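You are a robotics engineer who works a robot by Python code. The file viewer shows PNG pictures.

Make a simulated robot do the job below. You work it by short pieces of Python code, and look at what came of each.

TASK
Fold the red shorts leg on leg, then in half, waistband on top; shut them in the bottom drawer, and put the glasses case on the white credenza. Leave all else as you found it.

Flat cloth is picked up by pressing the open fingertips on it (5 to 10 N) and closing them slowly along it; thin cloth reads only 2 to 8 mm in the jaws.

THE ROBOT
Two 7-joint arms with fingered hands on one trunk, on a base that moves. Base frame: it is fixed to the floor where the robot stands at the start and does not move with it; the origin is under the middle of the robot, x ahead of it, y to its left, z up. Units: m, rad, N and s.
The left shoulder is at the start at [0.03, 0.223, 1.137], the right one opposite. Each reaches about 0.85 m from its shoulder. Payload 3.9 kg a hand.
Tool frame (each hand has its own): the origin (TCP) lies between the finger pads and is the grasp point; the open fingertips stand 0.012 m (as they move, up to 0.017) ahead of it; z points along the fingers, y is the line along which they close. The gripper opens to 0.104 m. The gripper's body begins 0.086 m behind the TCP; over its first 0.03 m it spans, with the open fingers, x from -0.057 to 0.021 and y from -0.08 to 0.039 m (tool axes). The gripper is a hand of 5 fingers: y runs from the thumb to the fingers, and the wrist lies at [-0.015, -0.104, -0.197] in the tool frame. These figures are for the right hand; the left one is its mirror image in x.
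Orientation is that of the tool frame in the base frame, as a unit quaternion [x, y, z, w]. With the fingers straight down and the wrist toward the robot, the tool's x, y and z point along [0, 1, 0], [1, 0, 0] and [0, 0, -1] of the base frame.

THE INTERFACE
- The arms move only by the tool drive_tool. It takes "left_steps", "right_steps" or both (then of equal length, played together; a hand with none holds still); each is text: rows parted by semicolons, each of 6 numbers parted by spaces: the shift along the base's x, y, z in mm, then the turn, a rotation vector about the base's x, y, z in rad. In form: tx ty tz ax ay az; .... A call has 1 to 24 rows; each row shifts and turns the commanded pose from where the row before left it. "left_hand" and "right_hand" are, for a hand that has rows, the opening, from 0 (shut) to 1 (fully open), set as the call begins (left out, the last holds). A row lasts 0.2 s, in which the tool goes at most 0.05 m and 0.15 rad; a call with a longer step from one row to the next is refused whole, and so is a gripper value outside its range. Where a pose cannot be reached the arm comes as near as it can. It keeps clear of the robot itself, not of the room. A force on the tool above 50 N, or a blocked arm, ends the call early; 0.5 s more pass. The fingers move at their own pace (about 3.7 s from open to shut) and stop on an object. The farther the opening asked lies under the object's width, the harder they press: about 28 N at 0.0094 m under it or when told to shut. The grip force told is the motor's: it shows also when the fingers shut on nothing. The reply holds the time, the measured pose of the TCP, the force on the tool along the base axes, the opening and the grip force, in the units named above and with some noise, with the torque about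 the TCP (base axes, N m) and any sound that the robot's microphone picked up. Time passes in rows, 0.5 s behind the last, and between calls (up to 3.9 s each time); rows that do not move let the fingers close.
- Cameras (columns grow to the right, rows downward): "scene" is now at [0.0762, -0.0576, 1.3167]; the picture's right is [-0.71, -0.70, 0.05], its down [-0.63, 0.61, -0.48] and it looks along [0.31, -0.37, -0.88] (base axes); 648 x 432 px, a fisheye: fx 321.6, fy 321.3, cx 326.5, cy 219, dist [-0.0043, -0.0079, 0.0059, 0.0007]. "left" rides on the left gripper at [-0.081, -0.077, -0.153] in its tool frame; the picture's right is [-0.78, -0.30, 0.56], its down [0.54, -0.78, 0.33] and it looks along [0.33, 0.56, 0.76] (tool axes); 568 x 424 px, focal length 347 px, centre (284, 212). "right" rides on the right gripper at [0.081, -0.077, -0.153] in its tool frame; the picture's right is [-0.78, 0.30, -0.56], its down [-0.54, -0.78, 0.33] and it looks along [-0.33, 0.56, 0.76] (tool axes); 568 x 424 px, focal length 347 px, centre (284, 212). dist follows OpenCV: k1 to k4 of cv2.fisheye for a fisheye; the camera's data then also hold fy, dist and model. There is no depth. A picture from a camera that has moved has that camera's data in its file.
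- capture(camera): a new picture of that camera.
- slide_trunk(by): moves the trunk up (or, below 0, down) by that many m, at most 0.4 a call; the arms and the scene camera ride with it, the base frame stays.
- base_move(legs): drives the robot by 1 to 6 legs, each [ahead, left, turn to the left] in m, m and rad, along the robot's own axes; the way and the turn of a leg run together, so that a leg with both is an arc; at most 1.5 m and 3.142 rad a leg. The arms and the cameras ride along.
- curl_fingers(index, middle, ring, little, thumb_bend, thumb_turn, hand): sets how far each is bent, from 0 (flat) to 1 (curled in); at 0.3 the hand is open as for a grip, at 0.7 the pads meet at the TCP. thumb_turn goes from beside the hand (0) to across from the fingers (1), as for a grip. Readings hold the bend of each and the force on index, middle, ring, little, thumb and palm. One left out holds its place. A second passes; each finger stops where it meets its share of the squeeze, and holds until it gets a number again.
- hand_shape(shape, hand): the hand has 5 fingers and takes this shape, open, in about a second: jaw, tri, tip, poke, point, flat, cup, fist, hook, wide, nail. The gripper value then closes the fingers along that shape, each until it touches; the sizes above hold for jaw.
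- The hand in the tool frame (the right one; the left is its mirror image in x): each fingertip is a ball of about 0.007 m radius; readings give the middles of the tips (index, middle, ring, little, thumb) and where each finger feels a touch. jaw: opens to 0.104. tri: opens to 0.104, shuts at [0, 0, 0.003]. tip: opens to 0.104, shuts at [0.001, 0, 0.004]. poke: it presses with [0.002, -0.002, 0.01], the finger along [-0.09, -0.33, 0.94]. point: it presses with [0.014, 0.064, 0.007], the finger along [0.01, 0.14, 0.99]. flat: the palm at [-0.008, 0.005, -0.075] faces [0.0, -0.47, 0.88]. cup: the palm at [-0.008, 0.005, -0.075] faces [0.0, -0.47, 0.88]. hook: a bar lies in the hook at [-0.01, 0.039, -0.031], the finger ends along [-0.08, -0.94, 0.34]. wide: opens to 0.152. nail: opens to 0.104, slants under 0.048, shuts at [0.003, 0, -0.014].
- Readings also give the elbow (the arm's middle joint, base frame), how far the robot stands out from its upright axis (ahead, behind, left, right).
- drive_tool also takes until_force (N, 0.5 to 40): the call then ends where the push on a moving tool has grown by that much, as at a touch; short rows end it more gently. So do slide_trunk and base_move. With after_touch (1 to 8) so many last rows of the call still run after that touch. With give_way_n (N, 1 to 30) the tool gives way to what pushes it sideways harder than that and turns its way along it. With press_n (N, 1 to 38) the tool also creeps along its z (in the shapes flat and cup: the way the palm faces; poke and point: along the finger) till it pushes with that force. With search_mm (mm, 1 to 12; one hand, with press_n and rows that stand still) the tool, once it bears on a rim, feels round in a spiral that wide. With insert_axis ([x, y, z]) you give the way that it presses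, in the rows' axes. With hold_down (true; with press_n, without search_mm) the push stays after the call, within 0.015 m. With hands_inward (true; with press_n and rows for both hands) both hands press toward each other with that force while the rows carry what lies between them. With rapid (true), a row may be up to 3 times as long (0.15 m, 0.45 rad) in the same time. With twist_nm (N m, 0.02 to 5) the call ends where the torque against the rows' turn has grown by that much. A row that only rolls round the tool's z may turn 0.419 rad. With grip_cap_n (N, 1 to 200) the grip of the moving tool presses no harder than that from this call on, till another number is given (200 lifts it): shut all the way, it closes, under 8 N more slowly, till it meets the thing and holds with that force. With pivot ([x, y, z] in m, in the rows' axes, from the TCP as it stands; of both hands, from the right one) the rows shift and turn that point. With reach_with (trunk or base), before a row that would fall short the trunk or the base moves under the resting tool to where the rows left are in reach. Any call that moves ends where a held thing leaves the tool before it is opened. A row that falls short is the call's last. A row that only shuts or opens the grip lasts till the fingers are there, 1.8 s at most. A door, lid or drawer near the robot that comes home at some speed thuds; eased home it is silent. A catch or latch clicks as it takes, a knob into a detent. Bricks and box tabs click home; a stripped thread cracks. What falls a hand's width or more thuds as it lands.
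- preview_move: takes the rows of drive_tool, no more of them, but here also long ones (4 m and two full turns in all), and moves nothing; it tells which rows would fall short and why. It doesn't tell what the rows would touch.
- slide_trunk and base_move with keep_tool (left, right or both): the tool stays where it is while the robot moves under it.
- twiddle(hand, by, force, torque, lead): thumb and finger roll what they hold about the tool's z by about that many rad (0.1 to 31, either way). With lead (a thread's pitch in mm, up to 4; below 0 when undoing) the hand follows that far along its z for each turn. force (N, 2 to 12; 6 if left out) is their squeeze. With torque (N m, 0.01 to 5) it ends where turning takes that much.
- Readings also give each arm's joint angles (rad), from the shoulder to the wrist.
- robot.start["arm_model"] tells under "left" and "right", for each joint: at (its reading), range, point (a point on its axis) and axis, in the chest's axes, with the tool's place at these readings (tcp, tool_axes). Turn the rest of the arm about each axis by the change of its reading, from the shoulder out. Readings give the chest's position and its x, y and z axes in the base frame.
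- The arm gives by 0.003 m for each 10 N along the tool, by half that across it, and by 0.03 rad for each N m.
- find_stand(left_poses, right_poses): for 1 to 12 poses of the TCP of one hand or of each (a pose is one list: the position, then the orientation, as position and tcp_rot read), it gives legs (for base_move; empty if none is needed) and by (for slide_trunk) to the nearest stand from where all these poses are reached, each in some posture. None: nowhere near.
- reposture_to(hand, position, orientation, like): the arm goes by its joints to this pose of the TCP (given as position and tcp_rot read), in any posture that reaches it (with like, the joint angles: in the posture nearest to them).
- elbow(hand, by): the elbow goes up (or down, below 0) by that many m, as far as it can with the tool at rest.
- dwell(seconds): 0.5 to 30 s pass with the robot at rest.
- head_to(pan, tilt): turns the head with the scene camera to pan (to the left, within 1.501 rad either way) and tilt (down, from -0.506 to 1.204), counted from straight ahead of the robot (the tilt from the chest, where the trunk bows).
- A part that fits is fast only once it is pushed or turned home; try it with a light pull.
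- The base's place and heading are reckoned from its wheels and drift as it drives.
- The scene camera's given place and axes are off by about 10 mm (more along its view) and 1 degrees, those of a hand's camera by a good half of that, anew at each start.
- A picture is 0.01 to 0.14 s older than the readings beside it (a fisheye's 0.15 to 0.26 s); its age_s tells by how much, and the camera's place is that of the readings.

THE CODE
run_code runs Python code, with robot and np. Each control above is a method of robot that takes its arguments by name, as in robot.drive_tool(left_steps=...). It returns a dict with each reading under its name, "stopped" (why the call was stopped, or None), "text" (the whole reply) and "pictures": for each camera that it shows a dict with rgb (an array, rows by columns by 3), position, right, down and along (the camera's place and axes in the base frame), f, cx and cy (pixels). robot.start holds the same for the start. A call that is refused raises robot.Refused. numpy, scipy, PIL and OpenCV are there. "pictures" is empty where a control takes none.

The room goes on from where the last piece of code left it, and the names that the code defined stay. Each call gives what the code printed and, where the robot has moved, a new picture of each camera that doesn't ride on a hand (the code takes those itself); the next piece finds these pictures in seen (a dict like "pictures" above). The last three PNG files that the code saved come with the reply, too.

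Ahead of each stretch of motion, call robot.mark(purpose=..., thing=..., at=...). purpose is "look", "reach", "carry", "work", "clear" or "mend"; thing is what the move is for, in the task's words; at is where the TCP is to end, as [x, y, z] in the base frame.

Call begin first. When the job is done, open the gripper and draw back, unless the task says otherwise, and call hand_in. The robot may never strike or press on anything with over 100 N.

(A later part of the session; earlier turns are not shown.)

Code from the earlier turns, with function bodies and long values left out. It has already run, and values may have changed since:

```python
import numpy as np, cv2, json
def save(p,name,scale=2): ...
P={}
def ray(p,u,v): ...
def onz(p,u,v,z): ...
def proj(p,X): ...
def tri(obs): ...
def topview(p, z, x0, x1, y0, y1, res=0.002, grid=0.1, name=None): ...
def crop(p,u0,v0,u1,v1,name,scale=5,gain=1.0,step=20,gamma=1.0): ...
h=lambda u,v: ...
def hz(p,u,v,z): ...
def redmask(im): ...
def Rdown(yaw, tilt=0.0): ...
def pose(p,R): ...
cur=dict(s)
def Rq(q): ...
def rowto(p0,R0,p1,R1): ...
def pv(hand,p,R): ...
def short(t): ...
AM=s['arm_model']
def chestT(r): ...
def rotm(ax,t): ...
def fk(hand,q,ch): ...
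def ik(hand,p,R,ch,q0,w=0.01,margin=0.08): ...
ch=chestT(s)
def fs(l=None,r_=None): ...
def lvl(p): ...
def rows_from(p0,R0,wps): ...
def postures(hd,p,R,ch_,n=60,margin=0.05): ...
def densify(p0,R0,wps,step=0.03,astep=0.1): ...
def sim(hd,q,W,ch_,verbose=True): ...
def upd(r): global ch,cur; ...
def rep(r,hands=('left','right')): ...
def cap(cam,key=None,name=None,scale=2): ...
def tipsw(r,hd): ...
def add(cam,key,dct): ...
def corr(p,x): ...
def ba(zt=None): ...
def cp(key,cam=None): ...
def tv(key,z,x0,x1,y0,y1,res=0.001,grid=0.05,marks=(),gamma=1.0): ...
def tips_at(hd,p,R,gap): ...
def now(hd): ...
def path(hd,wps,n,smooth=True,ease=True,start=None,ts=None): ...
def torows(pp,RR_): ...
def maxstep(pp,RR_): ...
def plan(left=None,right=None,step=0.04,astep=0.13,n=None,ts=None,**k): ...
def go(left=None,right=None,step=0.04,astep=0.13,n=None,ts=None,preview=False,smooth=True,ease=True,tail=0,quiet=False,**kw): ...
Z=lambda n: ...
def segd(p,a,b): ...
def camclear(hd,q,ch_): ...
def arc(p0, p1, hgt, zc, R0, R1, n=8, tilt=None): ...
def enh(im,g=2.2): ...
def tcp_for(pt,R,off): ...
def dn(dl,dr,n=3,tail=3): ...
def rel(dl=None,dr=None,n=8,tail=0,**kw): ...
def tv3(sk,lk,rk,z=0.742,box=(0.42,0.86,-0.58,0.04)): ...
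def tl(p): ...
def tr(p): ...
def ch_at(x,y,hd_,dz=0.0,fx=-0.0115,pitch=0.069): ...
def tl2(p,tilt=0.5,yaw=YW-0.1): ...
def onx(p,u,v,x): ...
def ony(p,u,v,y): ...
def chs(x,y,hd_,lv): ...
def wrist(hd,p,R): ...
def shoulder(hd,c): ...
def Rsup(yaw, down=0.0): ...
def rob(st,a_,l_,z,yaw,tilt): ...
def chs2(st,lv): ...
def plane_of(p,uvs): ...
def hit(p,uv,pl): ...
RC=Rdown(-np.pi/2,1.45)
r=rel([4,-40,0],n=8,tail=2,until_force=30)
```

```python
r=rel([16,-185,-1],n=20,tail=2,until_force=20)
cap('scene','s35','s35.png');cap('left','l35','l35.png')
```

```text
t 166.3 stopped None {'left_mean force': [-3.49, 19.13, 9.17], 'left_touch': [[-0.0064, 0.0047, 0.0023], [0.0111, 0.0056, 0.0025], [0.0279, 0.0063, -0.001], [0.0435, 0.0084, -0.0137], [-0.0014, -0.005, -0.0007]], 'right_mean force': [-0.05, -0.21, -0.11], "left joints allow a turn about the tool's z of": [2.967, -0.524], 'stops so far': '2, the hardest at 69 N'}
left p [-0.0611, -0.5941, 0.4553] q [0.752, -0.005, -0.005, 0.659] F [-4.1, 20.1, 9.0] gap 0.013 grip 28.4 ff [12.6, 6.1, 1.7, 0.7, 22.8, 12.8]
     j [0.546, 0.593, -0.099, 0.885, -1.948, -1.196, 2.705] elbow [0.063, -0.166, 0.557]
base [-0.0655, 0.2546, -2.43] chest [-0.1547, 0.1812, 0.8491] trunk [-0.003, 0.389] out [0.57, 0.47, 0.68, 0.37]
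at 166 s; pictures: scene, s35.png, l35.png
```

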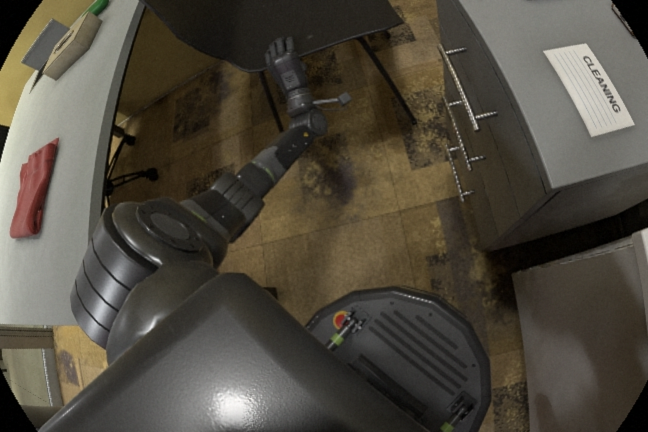

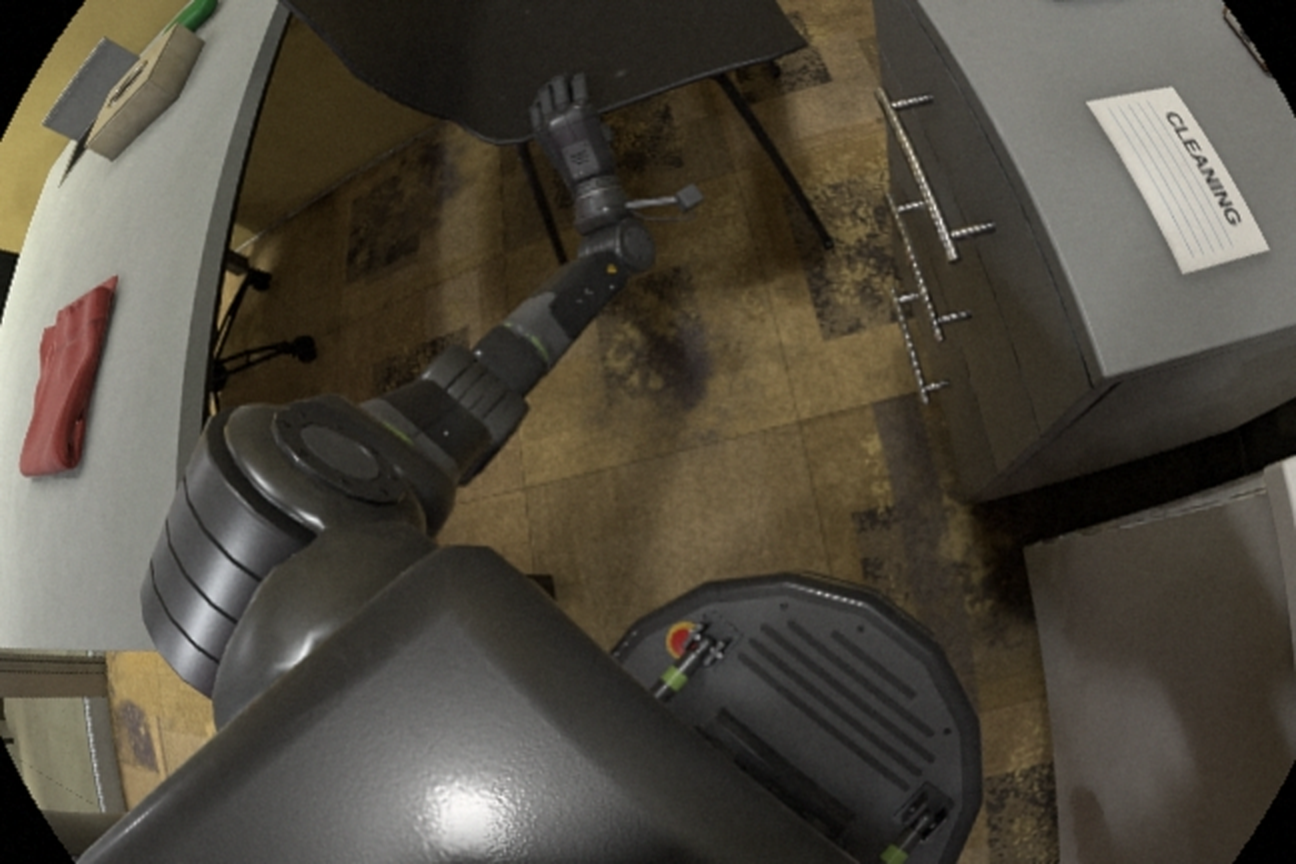

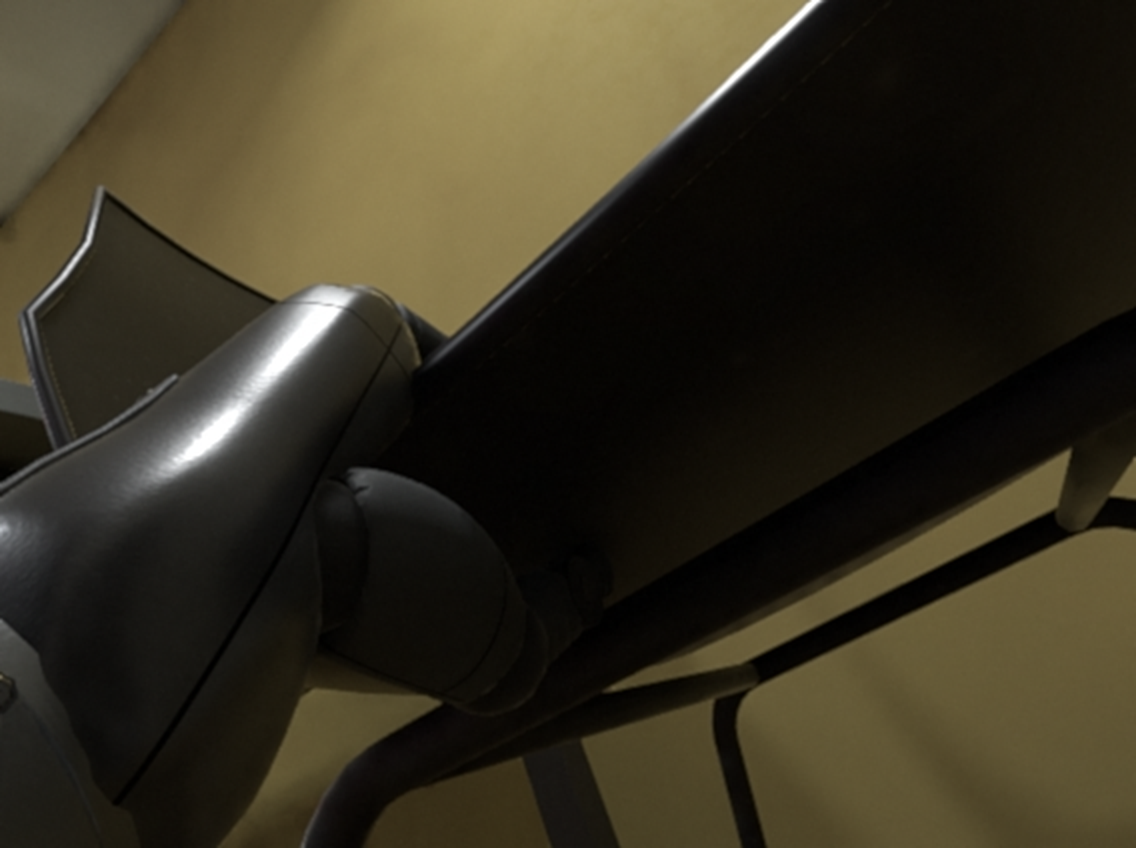

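```python
p=cp('s35')
print('foot front',hz(p,829,246,0),'rear',hz(p,564,262,0))
print('foot before',hz(cp('s33'),872,339,0),hz(cp('s33'),603,409,0))
crop(P['s35'],420,30,540,260,'c1.png',scale=5,gain=1.6,step=10,gamma=0.8)
for X in [(-0.352,-0.338,0.16),(-0.352,-0.167,0.16),(-0.352,-0.338,0.393),(-0.352,-0.167,0.393),(-0.352,-0.338,0.567),(-0.352,-0.167,0.567),(-0.391,-0.04,0),(-0.391,-0.04,0.305),(-0.391,-0.46,0.305)]:
    print(X,proj(p,X).round(1))
print(np.array(AM['left']['range']))
```

```text
foot front [-0.2947 -0.5197  0.    ] rear [ 0.1959 -0.665   0.    ]
foot before [-0.3161 -0.3344  0.    ] [ 0.1573 -0.3429  0.    ]
(-0.352, -0.338, 0.16) [[445.5 144.8]]
(-0.352, -0.167, 0.16) [[463.6 202.9]]
(-0.352, -0.338, 0.393) [[443.2  99.5]]
(-0.352, -0.167, 0.393) [[469.9 172.3]]
(-0.352, -0.338, 0.567) [[438.3  45.2]]
(-0.352, -0.167, 0.567) [[477.1 130.7]]
(-0.391, -0.04, 0) [[482.8 253. ]]
(-0.391, -0.04, 0.305) [[500.  238.2]]
(-0.391, -0.46, 0.305) [[442.9  76.2]]
[[-1.1519  2.9671]
 [-0.4014  2.5656]
 [-2.5656  2.5656]
 [ 0.0349  2.5133]
 [-2.8623  2.8623]
 [-2.0071  2.0071]
 [-3.002   3.002 ]]
at 166 s; pictures: c1.png
```

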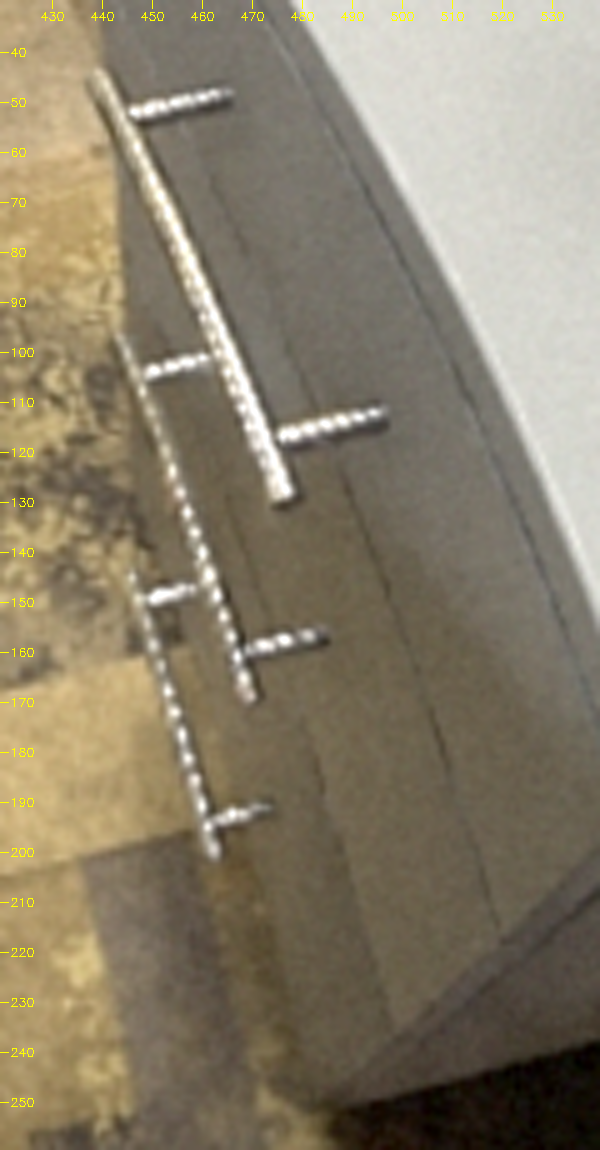

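```python
q0=np.array(cur['left_joint angles'])
pL,RL=now('left')
for tl,yy in [(0.45,-0.235),(0.6,-0.235)]:
    RH=Rdown(np.pi,tl)
    W=[((-0.065,-0.49,0.455),RC),((-0.12,-0.36,0.40),Rdown(-2.0,1.1)),((-0.25,yy,0.25),RH),((-0.335,yy,0.2),RH),((-0.352,yy,0.16),RH),((-0.19,yy,0.16),RH),((-0.02,yy,0.16),RH)]
    print(tl); print(sim('left',q0,W,ch)[1:])
    go(W,preview=True)
for o in postures('left',(-0.352,-0.235,0.16),Rdown(np.pi,0.45),ch,n=30)[::3]: print(np.round(o[0],2),o[1].round(2),o[2].round(2),round(o[3],2))
```

```text
0.45
    [-0.065 -0.49   0.455] [ 0.25  0.5  -0.04  1.29 -1.93 -1.29  2.49] 0.0 0.0 elbow [ 0.11 -0.09  0.55]
    [-0.12 -0.36  0.4 ] [-0.09  0.59 -0.2   1.64 -1.91 -1.04  2.52] 0.0 0.0 elbow [ 0.19 -0.05  0.59]
    [-0.25  -0.235  0.25 ] [ 0.92  0.98 -1.58  1.4  -2.07 -0.55  2.97] 0.0 0.0 elbow [ 0.08 -0.26  0.65]
    [-0.335 -0.235  0.2  ] [ 1.3   0.6  -2.23  1.06 -1.59 -0.78  2.97] 0.0 0.003 elbow [-0.06 -0.26  0.62]
    [-0.352 -0.235  0.16 ] [ 1.2   0.48 -2.18  0.86 -1.57 -0.76  2.97] 0.007 0.061 elbow [-0.08 -0.23  0.59]
    [-0.19  -0.235  0.16 ] [ 1.12  0.68 -2.4   0.97 -1.57 -1.07  2.97] 0.005 0.051 elbow [-0.01 -0.25  0.6 ]
    [-0.02  -0.235  0.16 ] [ 0.9   0.79 -2.49  0.87 -1.57 -1.35  2.97] 0.013 0.111 elbow [ 0.06 -0.23  0.6 ]
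(np.float64(0.024051387887679257), np.float64(0.546624981856233))
24 rows: ['left hand would fall short: row 16, 17, 18, 19, 20, 21, 22, 23, 24 (row 16: joint 7 at its end (1 is at the shoulder); short by 0.032 m and 0.0 rad; another posture of the arm reaches the last pose; with reach_with the robot looks for a place from which the rows are in reach)']
0.6
    [-0.065 -0.49   0.455] [ 0.25  0.5  -0.04  1.29 -1.93 -1.29  2.49] 0.0 0.0 elbow [ 0.11 -0.09  0.55]
    [-0.12 -0.36  0.4 ] [-0.09  0.59 -0.2   1.64 -1.91 -1.04  2.52] 0.0 0.0 elbow [ 0.19 -0.05  0.59]
    [-0.25  -0.235  0.25 ] [ 1.11  0.89 -1.99  1.27 -1.9  -0.92  2.97] 0.0 0.0 elbow [ 0.04 -0.27  0.64]
    [-0.335 -0.235  0.2  ] [ 1.24  0.56 -2.27  0.97 -1.57 -0.98  2.97] 0.005 0.044 elbow [-0.06 -0.25  0.6 ]
    [-0.352 -0.235  0.16 ] [ 1.14  0.45 -2.19  0.78 -1.57 -0.93  2.97] 0.013 0.108 elbow [-0.08 -0.22  0.58]
    [-0.19  -0.235  0.16 ] [ 1.04  0.64 -2.37  0.87 -1.57 -1.23  2.97] 0.012 0.101 elbow [-0.01 -0.23  0.59]
    [-0.02  -0.235  0.16 ] [ 0.81  0.75 -2.43  0.77 -1.57 -1.47  2.97] 0.022 0.168 elbow [ 0.06 -0.21  0.59]
(np.float64(0.03842657655299066), np.float64(0.546624981856233))
24 rows: ['left hand would fall short: row 15, 16, 17, 18, 19, 20, 21, 22, 23, 24 (row 15: joint 7 at its end (1 is at the shoulder); short by 0.015 m and 0.0 rad; no clear posture reaches the last pose from here; it does with the base 0.0 m ahead and 0.2 to the left; it does with the tool turned by [0.0, -0.524, 0.0] rad about the base axes; with reach_with the robot looks for a place from which the rows are in reach)']
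0.51 [ 0.64  0.05  0.3   0.72 -1.6   0.86  1.  ] [-0.06 -0.07  0.51] 0.46
0.52 [ 0.65  0.27 -0.33  0.72 -0.9   0.64  0.89] [-0.02 -0.11  0.52] 0.68
0.54 [ 0.75  0.42 -0.87  0.72 -0.15  0.54  0.59] [-0.02 -0.16  0.54] 0.69
0.55 [ 0.85  0.48 -1.2   0.72 -2.81 -0.55 -2.77] [-0.03 -0.18  0.55] 0.05
0.55 [ 0.88  0.49 -1.29  0.72 -2.7  -0.56 -2.82] [-0.03 -0.19  0.55] 0.16
0.56 [ 0.97  0.5  -1.56  0.72 -2.37 -0.61 -2.95] [-0.04 -0.2   0.56] 0.05
0.57 [ 1.26 -0.05  2.52  0.72  2.8   1.26  0.36] [-0.19 -0.14  0.57] 0.05
at 166 s; pictures: scene
```

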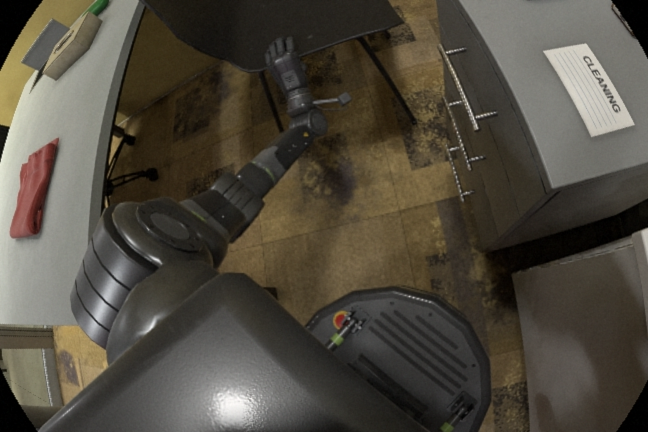

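```python
RH=Rdown(np.pi,0.45)
qa,_,_=sim('left',q0,[((-0.065,-0.46,0.455),RC)],ch)
pre=np.array([-0.27,-0.24,0.25])
qb,e,ea,pts=ik('left',pre,RH,ch,np.array([0.45,0.35,-0.3,1.2,-0.8,0.5,0.8])); print(qb.round(2),e,ea,pts[3].round(2))
CAMOFF=np.array([-0.081,-0.077,-0.153])
for t in np.linspace(0,1,11):
    P_,Rt,pts=fk('left',qa+(qb-qa)*t,ch); print(round(t,1),'tcp',P_.round(3),'fing',(P_+Rt@[0,0.05,0]).round(2),'cam',(P_+Rt@CAMOFF).round(2),'wrist',pts[5].round(2),'elb',pts[3].round(2))
print(sim('left',qb,[((-0.335,-0.24,0.2),RH),((-0.352,-0.24,0.16),RH),((-0.19,-0.24,0.16),RH),((-0.02,-0.24,0.16),RH)],ch)[1:])
```

```text
[-0.065 -0.46   0.455] [ 0.18  0.47 -0.05  1.37 -1.94 -1.32  2.45] 0.0 0.0 elbow [ 0.12 -0.07  0.55]
[ 0.33  0.67 -0.43  1.38 -0.76  0.41  1.13] 3.2657225139267055e-06 3.164953754720432e-05 [ 0.12 -0.14  0.57]
0.0 tcp [-0.065 -0.46   0.455] fing [-0.07 -0.47  0.5 ] cam [-0.15 -0.3   0.4 ] wrist [-0.05 -0.25  0.38] elb [ 0.12 -0.07  0.55]
0.1 tcp [-0.083 -0.472  0.412] fing [-0.09 -0.49  0.46] cam [-0.15 -0.3   0.38] wrist [-0.06 -0.25  0.38] elb [ 0.12 -0.08  0.55]
0.2 tcp [-0.103 -0.473  0.369] fing [-0.11 -0.5   0.41] cam [-0.16 -0.29  0.36] wrist [-0.06 -0.25  0.38] elb [ 0.12 -0.09  0.55]
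0.3 tcp [-0.126 -0.464  0.328] fing [-0.14 -0.49  0.36] cam [-0.17 -0.28  0.35] wrist [-0.07 -0.25  0.38] elb [ 0.12 -0.09  0.55]
0.4 tcp [-0.149 -0.446  0.293] fing [-0.17 -0.48  0.32] cam [-0.17 -0.26  0.33] wrist [-0.07 -0.25  0.38] elb [ 0.12 -0.1   0.55]
0.5 tcp [-0.173 -0.42   0.264] fing [-0.2  -0.45  0.29] cam [-0.17 -0.24  0.33] wrist [-0.08 -0.25  0.38] elb [ 0.12 -0.11  0.56]
0.6 tcp [-0.196 -0.388  0.243] fing [-0.23 -0.42  0.26] cam [-0.17 -0.22  0.33] wrist [-0.08 -0.25  0.38] elb [ 0.12 -0.11  0.56]
0.7 tcp [-0.218 -0.352  0.231] fing [-0.26 -0.37  0.25] cam [-0.16 -0.2   0.33] wrist [-0.08 -0.25  0.38] elb [ 0.12 -0.12  0.56]
0.8 tcp [-0.239 -0.314  0.228] fing [-0.28 -0.33  0.24] cam [-0.16 -0.18  0.34] wrist [-0.09 -0.25  0.38] elb [ 0.12 -0.13  0.56]
0.9 tcp [-0.256 -0.276  0.235] fing [-0.3  -0.28  0.25] cam [-0.15 -0.17  0.35] wrist [-0.09 -0.25  0.38] elb [ 0.12 -0.13  0.57]
1.0 tcp [-0.27 -0.24  0.25] fing [-0.32 -0.24  0.27] cam [-0.13 -0.16  0.35] wrist [-0.09 -0.25  0.38] elb [ 0.12 -0.14  0.57]
    [-0.335 -0.24   0.2  ] [ 0.55  0.46 -0.49  1.04 -0.8   0.48  1.04] 0.0 0.0 elbow [ 0.04 -0.13  0.53]
    [-0.352 -0.24   0.16 ] [ 0.67  0.31 -0.42  0.7  -0.77  0.62  0.85] 0.0 0.0 elbow [-0.02 -0.12  0.52]
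    [-0.19 -0.24  0.16] [ 0.36  0.49 -0.27  0.86 -0.67  0.81  0.75] 0.0 0.0 elbow [ 0.09 -0.11  0.54]
    [-0.02 -0.24  0.16] [ 0.27  0.58 -0.15  0.5  -0.57  1.23  0.54] 0.0 0.0 elbow [ 0.12 -0.11  0.56]
(np.float64(5.64080053729745e-06), np.float64(0.5206428710076608))
at 166 s; pictures: none, as the robot has not moved
```

```python
CHAIR_TCP=now('left')[0].copy()
robot.mark(purpose='clear',thing='chair',at=[-0.065,-0.45,0.465])
rows=['0 3 0.5 0 0 0','0 3 0.5 0 0 0','0 3 0.5 0 0 0','0 4 1 0 0 0','0 8 2 0 0 0','0 15 3 0 0 0','-1 25 3 0 0 0','-1 30 1 0 0 0','-1 30 0 0 0 0','-1 22 0 0 0 0','0 8 0 0 0 0']
r=upd(robot.drive_tool(left_steps='; '.join(rows),left_hand=0.45,until_force=25) ) if False else upd(robot.drive_tool(left_steps='; '.join(rows),left_hand=0.45))
rep(r,['left'])
if not r['stopped']:
    robot.mark(purpose='reach',thing='bottom drawer handle',at=[float(x) for x in pre])
    ps=pose(pre,RH)
    r=upd(robot.reposture_to(hand='left',position=ps[:3],orientation=ps[3:],like=[float(x) for x in qb])); rep(r,['left'])
cap('scene','s36','s36.png');cap('left','l36','l36.png')
```

```text
t 168.9 stopped None {"left joints allow a turn about the tool's z of": [1.745, -1.222], 'stops so far': '2, the hardest at 69 N'}
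left p [-0.0628, -0.4501, 0.4637] q [0.749, 0.0, 0.001, 0.663] F [-1.6, 0.6, -1.3] gap 0.0471 grip 0.0 ff [0.1, 0.0, 0.1, 0.0, 0.0, 0.0]
     j [0.133, 0.463, -0.021, 1.442, -1.944, -1.302, 2.424] elbow [0.131, -0.061, 0.551]
base [-0.0655, 0.2546, -2.43] chest [-0.1544, 0.1792, 0.8488] trunk [-0.003, 0.389] out [0.48, 0.47, 0.57, 0.37]
t 171.8 stopped None {'stops so far': '2, the hardest at 69 N'}
left p [-0.27, -0.2399, 0.2496] q [0.69, -0.689, -0.158, 0.157] F [0.1, 0.5, -0.1] gap 0.0471 grip 0.1 ff [0.0, 0.0, 0.0, 0.0, 0.0, 0.1]
     j [0.333, 0.686, -0.456, 1.384, -0.705, 0.4, 1.094] elbow [0.119, -0.144, 0.572]
base [-0.0655, 0.2546, -2.43] chest [-0.1547, 0.1789, 0.8487] trunk [-0.003, 0.389] out [0.53, 0.47, 0.5, 0.37]
at 172 s; pictures: scene, s36.png, l36.png
```

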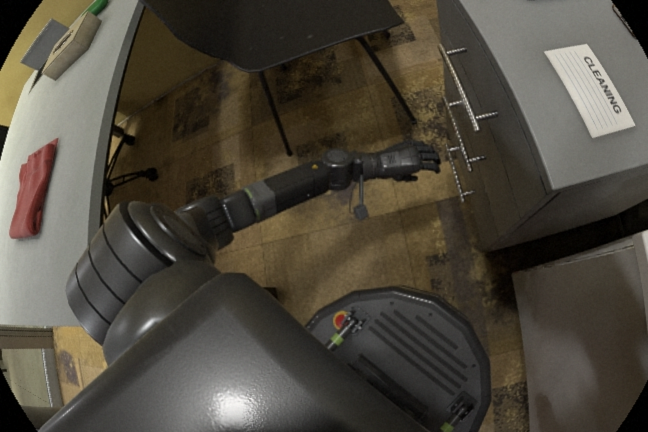

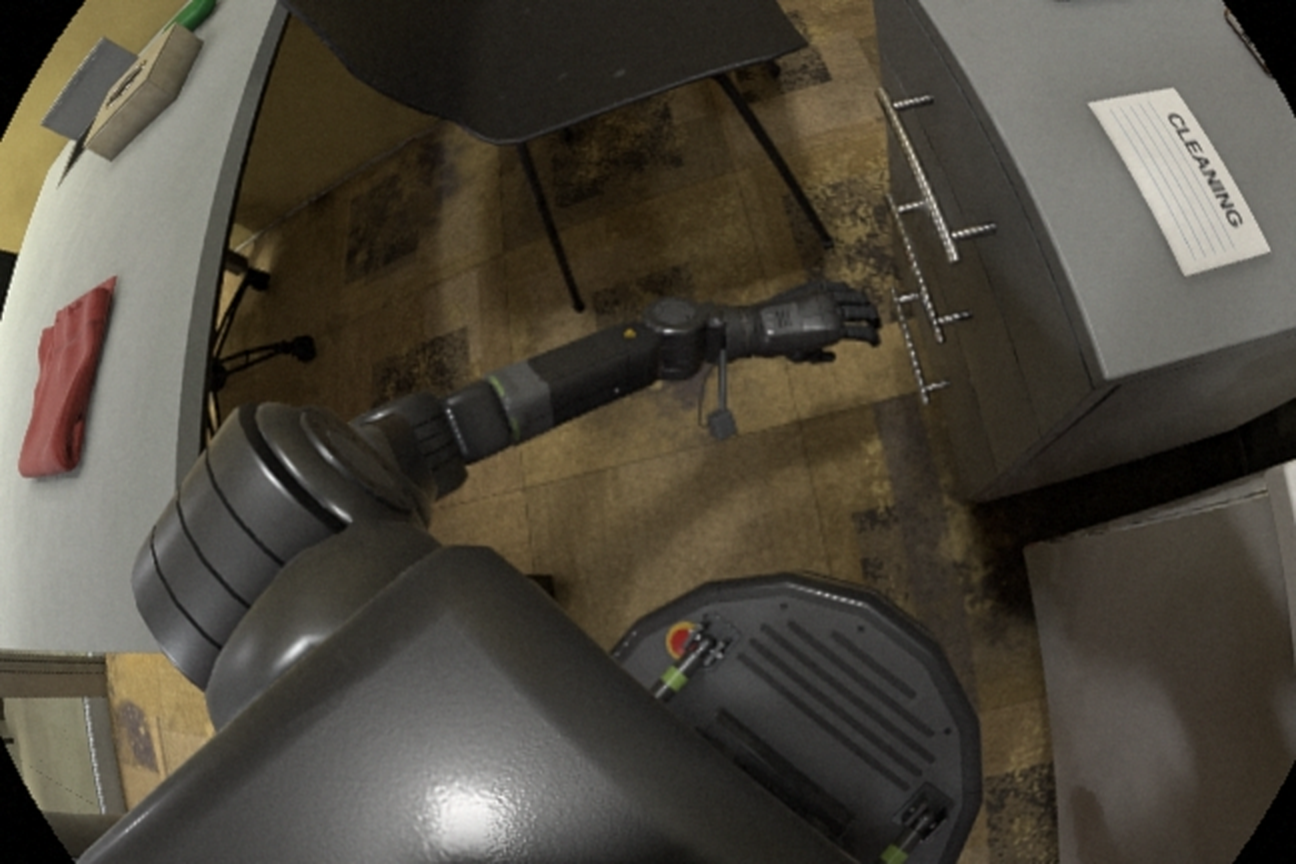

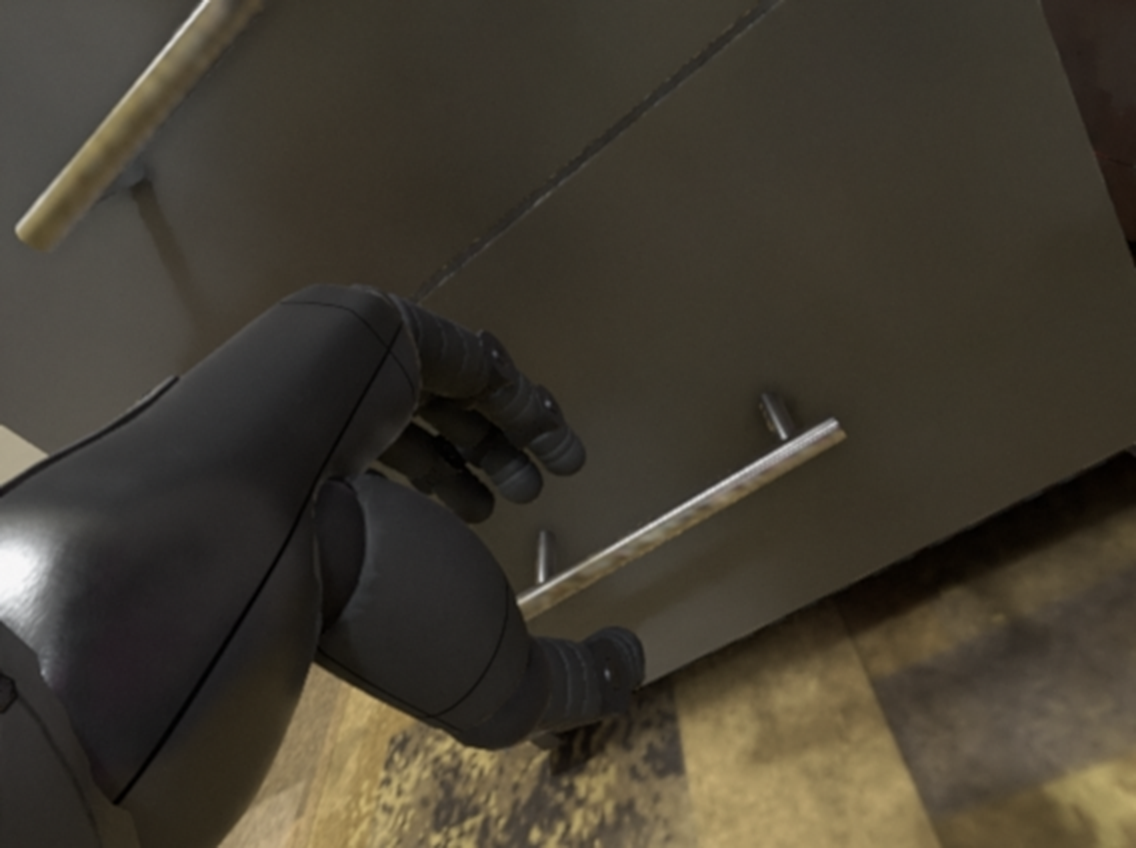

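```python
s_=cp('s36'); l_=cp('l36')
print('bar near end',tri([(l_,*h(838,428)),(s_,462.3,200.5)]))
print('near post/bar',tri([(l_,*h(796,452)),(s_,460.8,194.3)]))
print('near post foot',tri([(l_,*h(769,398)),(s_,473.3,191)]))
print('far post/bar',tri([(l_,*h(541,596)),(s_,447.3,150)]))
print('mid bar far end',tri([(l_,*h(33,237)),(s_,443.3,97)]))
print('feet',hz(s_,829,246,0),hz(s_,580,309,0))
for nm,(u,v) in dict(post_foot=(769,398),farpost_foot=(545,535),seam1=(430,290),seam2=(775,3),bot1=(650,683),bot2=(1130,447),side=(1045,5),side2=(1134,255)).items():
    print(nm,onx(l_,*h(u,v),-0.389).round(3))
for xx in(-0.35,-0.355): print(xx,[onx(l_,*h(u,v),xx).round(3) for u,v in[(838,428),(796,452),(541,596)]])
```

```text
bar near end (array([-0.3482, -0.1694,  0.1726]), [0.0015, 0.0015])
near post/bar (array([-0.3492, -0.1869,  0.1718]), [0.0009, 0.0009])
near post foot (array([-0.3831, -0.1859,  0.1763]), [0.0007, 0.0007])
far post/bar (array([-0.3502, -0.3152,  0.1734]), [0.0002, 0.0002])
mid bar far end (array([-0.353 , -0.336 ,  0.4029]), [0.0016, 0.0016])
feet [-0.2945 -0.5179 -0.    ] [ 0.174  -0.5482  0.    ]
post_foot [-0.389 -0.186  0.172]
farpost_foot [-0.389 -0.313  0.173]
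seam1 [-0.389 -0.264  0.302]
seam2 [-0.389 -0.11   0.301]
bot1 [-0.389 -0.341  0.042]
bot2 [-0.389 -0.068  0.039]
side [-0.389 -0.042  0.246]
side2 [-0.389 -0.042  0.137]
-0.35 [array([-0.35 , -0.168,  0.171]), array([-0.35 , -0.186,  0.171]), array([-0.35 , -0.315,  0.174])]
-0.355 [array([-0.355, -0.168,  0.166]), array([-0.355, -0.187,  0.167]), array([-0.355, -0.318,  0.169])]
at 172 s; pictures: none, as the robot has not moved
```

```python
G=np.array([-0.3505,-0.236,0.165])
robot.mark(purpose='reach',thing='bottom drawer handle',at=[float(x) for x in G])
r=go([((-0.331,-0.236,0.207),RH)],step=0.02,left_hand=0.27)
r=go([(G,RH)],step=0.008,until_force=7)
cap('left','l37','l37.png')
print(tipsw(cur,'left').round(3))
```

```text
t 174.0 stopped None {"left joints allow a turn about the tool's z of": [4.363, -1.571], 'stops so far': '2, the hardest at 69 N'}
left p [-0.3305, -0.236, 0.2073] q [-0.689, 0.689, 0.157, -0.16] F [0.1, 0.4, 0.0] gap 0.0267 grip 0.0 ff [0.0, 0.0, 0.0, 0.0, 0.0, 0.1]
     j [0.522, 0.503, -0.522, 1.117, -0.744, 0.438, 1.028] elbow [0.049, -0.136, 0.537]
base [-0.0655, 0.2546, -2.43] chest [-0.155, 0.179, 0.8487] trunk [-0.003, 0.389] out [0.57, 0.47, 0.45, 0.37]
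t 176.4 stopped None {"left joints allow a turn about the tool's z of": [4.538, -1.396], 'stops so far': '2, the hardest at 69 N'}
left p [-0.3507, -0.2365, 0.1655] q [0.689, -0.689, -0.16, 0.156] F [-0.1, 0.5, 0.0] gap 0.0267 grip 0.0 ff [0.0, 0.1, 0.0, 0.0, 0.1, 0.0]
     j [0.646, 0.346, -0.473, 0.782, -0.726, 0.583, 0.871] elbow [-0.01, -0.125, 0.522]
base [-0.0655, 0.2546, -2.43] chest [-0.1552, 0.179, 0.8487] trunk [-0.003, 0.389] out [0.59, 0.47, 0.4, 0.37]
[[-0.371 -0.231  0.171]
 [-0.371 -0.247  0.171]
 [-0.371 -0.264  0.175]
 [-0.367 -0.279  0.187]
 [-0.333 -0.237  0.153]]
at 176 s; pictures: scene, l37.png
```

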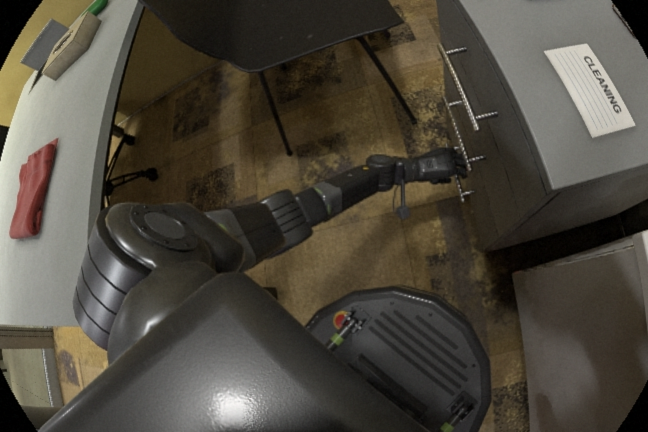

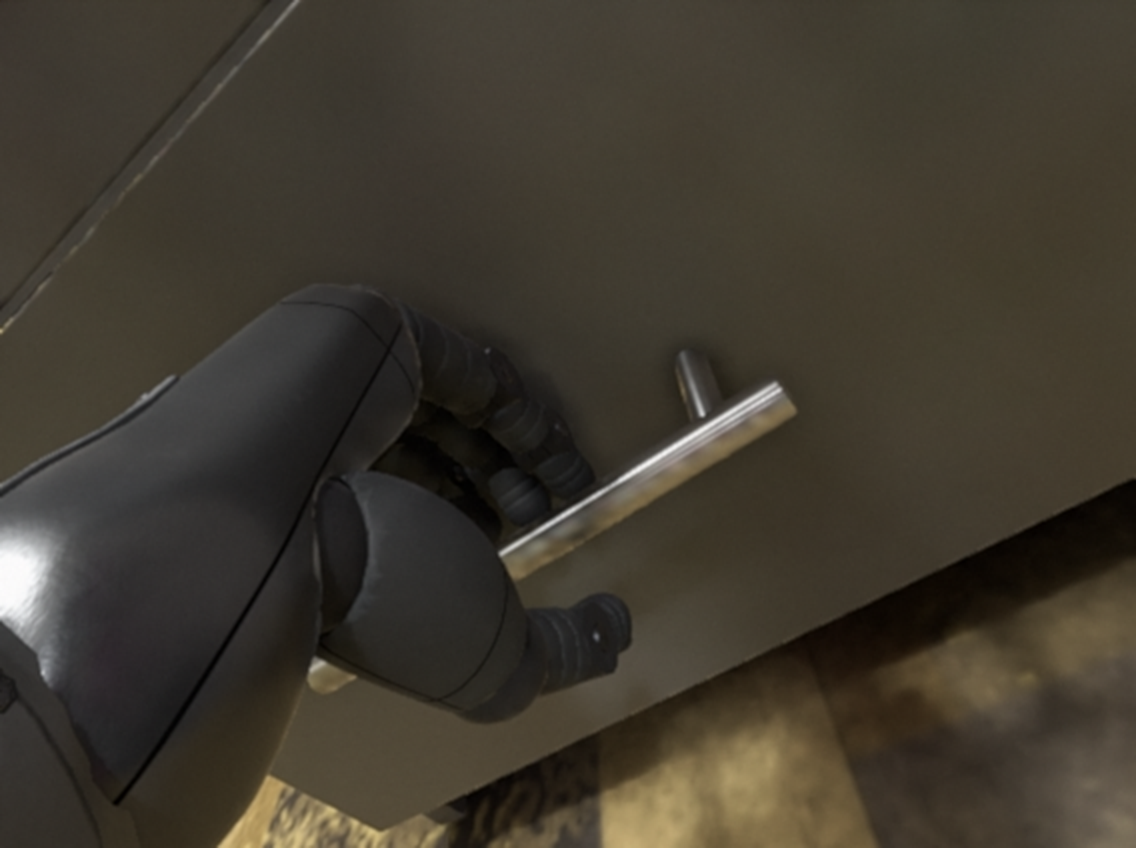

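```python
l2=cp('l37')
print(tri([(l_,*h(838,428)),(l2,*h(786,398))]), tri([(l_,*h(769,398)),(l2,*h(691,358))]))
robot.mark(purpose='work',thing='bottom drawer',at=[-0.03,-0.236,0.163])
r=rel([0,0,-3],n=3,tail=3,left_hand=0.0)
if not r['stopped']:
    r=rel([40,0,0],n=6,until_force=25)
cap('left','l38','l38.png')
```

```text
(array([-0.3529, -0.1678,  0.1683]), [0.0004, 0.0004]) (array([-0.3909, -0.1857,  0.1707]), [0.0004, 0.0004])
t 178.1 stopped None {'left_mean force': [-3.22, 0.01, 0.44], 'left_touch': [[-0.0077, 0.0091, -0.011], None, [0.0279, 0.0078, -0.0069], [0.0428, 0.01, -0.011], [-0.001, -0.0004, -0.0048]], 'right_mean force': [0.28, -0.36, 0.12], "left joints allow a turn about the tool's z of": [1.222, -1.396], 'stops so far': '2, the hardest at 69 N'}
left p [-0.3521, -0.2366, 0.1599] q [0.689, -0.689, -0.16, 0.155] F [-4.6, -0.2, 0.1] gap 0.0 grip 28.4 ff [7.7, 0.0, 3.3, 1.7, 25.9, 0.0]
     j [0.663, 0.328, -0.466, 0.737, -0.724, 0.602, 0.848] elbow [-0.018, -0.125, 0.521]
base [-0.0656, 0.2546, -2.43] chest [-0.1557, 0.1785, 0.8484] trunk [-0.003, 0.389] out [0.58, 0.47, 0.39, 0.37]
t 180.3 stopped None {'left_touch': [[-0.0074, 0.0094, -0.0117], None, [0.0281, 0.0083, -0.0065], [0.042, 0.0099, -0.0121], [-0.0007, -0.0011, -0.0053]], "left joints allow a turn about the tool's z of": [4.363, -1.396], 'stops so far': '2, the hardest at 69 N'}
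left p [-0.3113, -0.2367, 0.16] q [-0.688, 0.691, 0.16, -0.155] F [-3.4, -0.9, 0.0] gap 0.0 grip 28.6 ff [6.7, 0.1, 2.3, 2.4, 26.0, 0.0]
     j [0.574, 0.391, -0.44, 0.812, -0.7, 0.628, 0.836] elbow [0.016, -0.122, 0.524]
base [-0.0655, 0.2546, -2.43] chest [-0.1553, 0.1786, 0.8486] trunk [-0.003, 0.389] out [0.56, 0.47, 0.41, 0.37]
at 180 s; pictures: scene, l38.png
```

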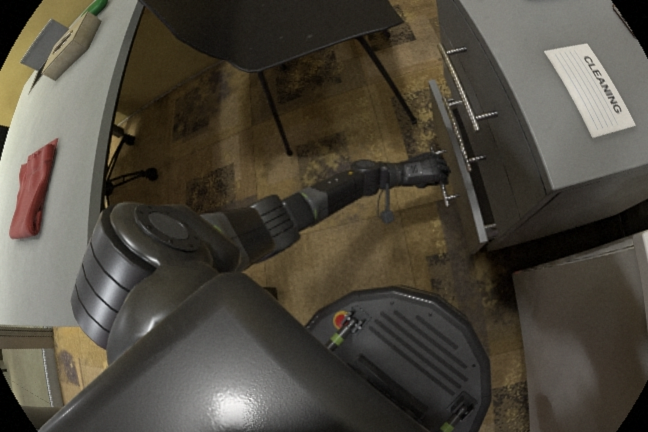

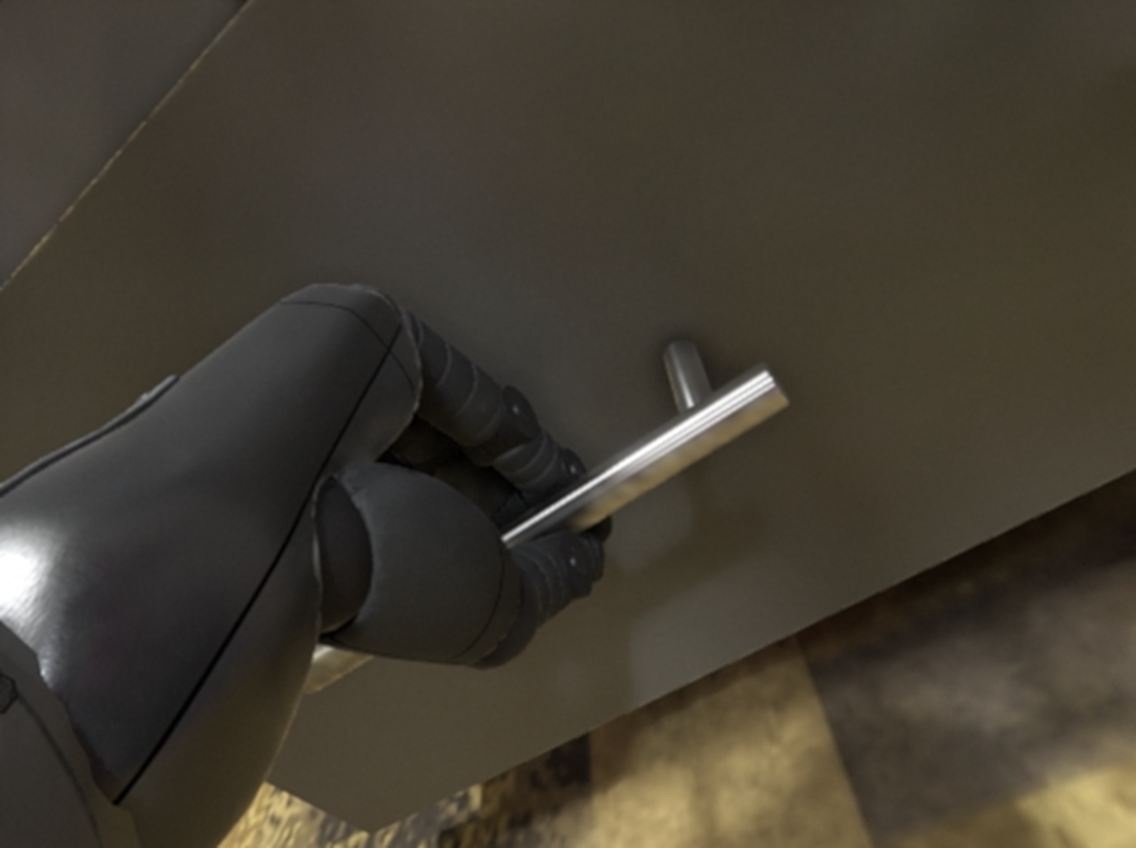

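```python
go([((-0.012,-0.2365,0.16),RH)],preview=True)
r=rel([290,0,0],n=20,until_force=14)
cap('scene','s39','s39.png');cap('left','l39','l39.png')
```

```text
10 rows: ['every row is in reach']
t 192.4 stopped None {'left_touch': [[-0.0079, 0.0081, -0.0123], None, [0.029, 0.0057, -0.0083], [0.0419, 0.009, -0.0122], [-0.0007, -0.0034, -0.006]], "left joints allow a turn about the tool's z of": [3.491, -5.411], 'stops so far': '2, the hardest at 69 N'}
left p [-0.0223, -0.2397, 0.1607] q [0.689, -0.689, -0.16, 0.156] F [-2.9, -6.7, -0.3] gap 0.0 grip 28.0 ff [7.2, 0.0, 2.8, 2.8, 26.9, 0.0]
     j [0.26, 0.599, -0.211, 0.531, -0.503, 1.21, 0.543] elbow [0.122, -0.115, 0.561]
base [-0.0655, 0.2546, -2.43] chest [-0.1542, 0.1784, 0.8487] trunk [-0.003, 0.389] out [0.37, 0.47, 0.6, 0.37]
at 192 s; pictures: scene, s39.png, l39.png
```

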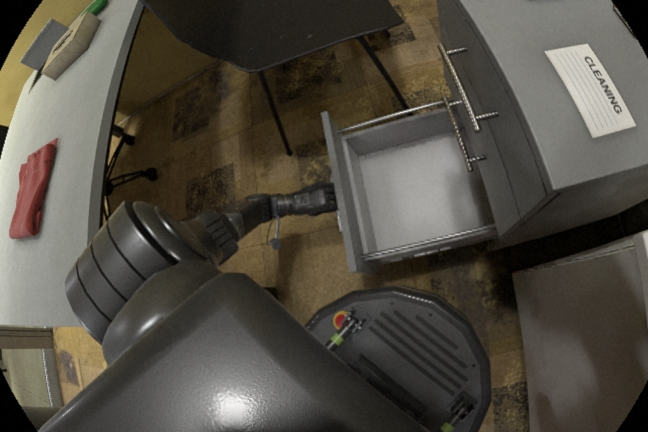

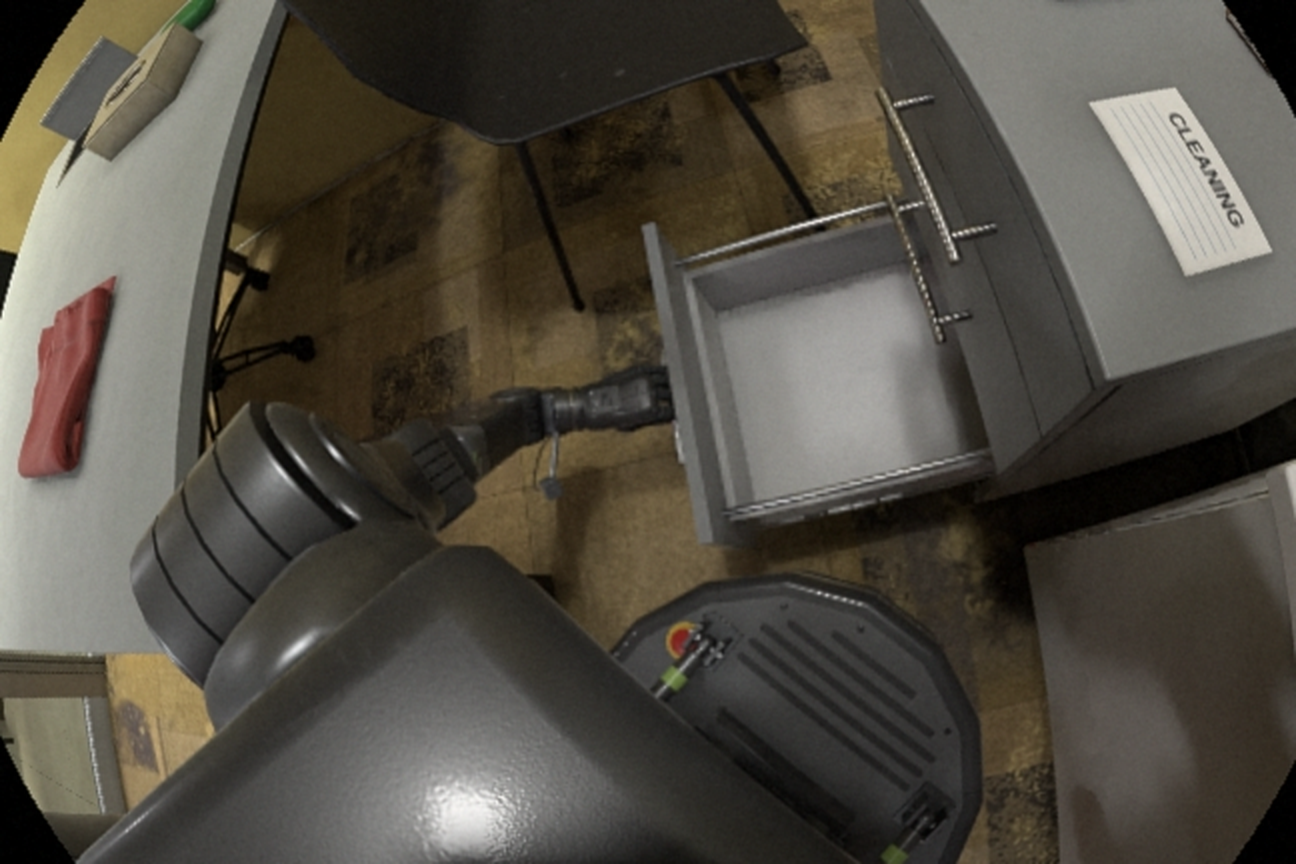

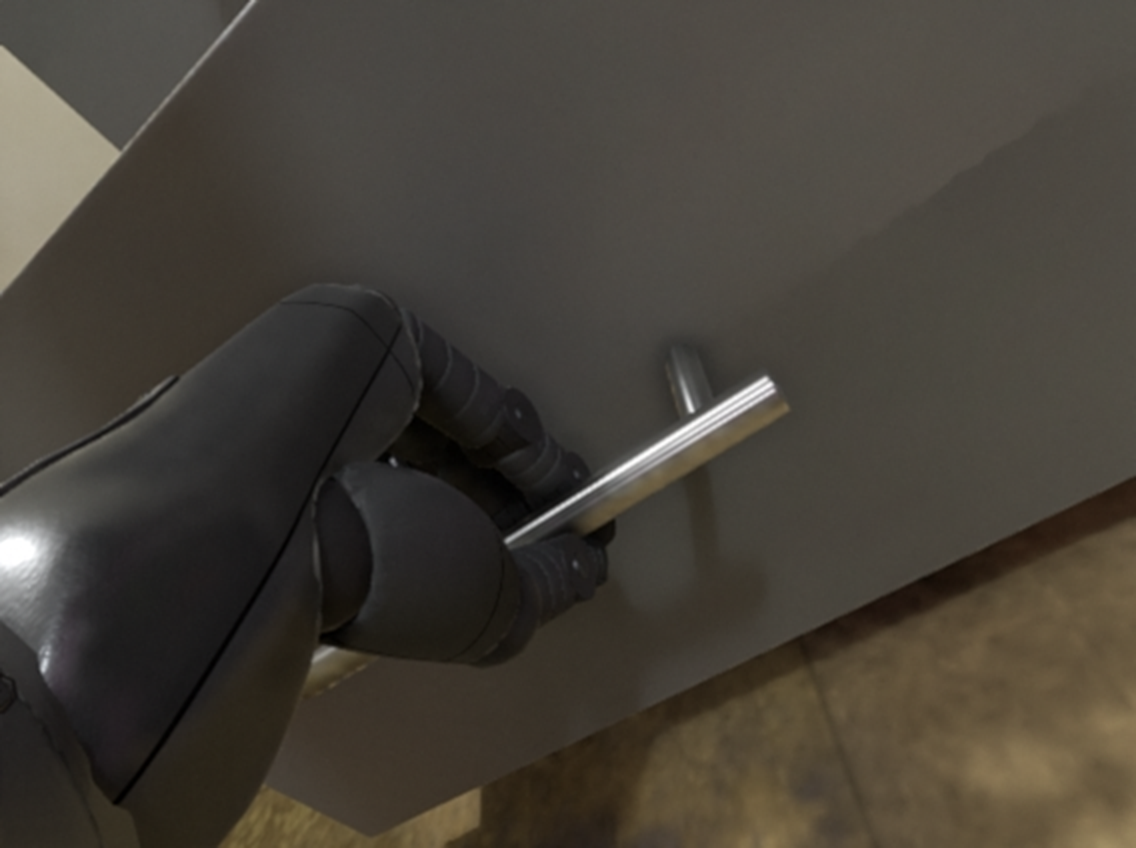

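```python
crop(P['s39'],310,85,515,285,'c1.png',scale=6,gain=1.4,step=10,gamma=0.9)
s_=cp('s39'); print(np.round(s_['position'],3))
```

```text
[-0.247  0.024  0.986]
at 192 s; pictures: c1.png
```

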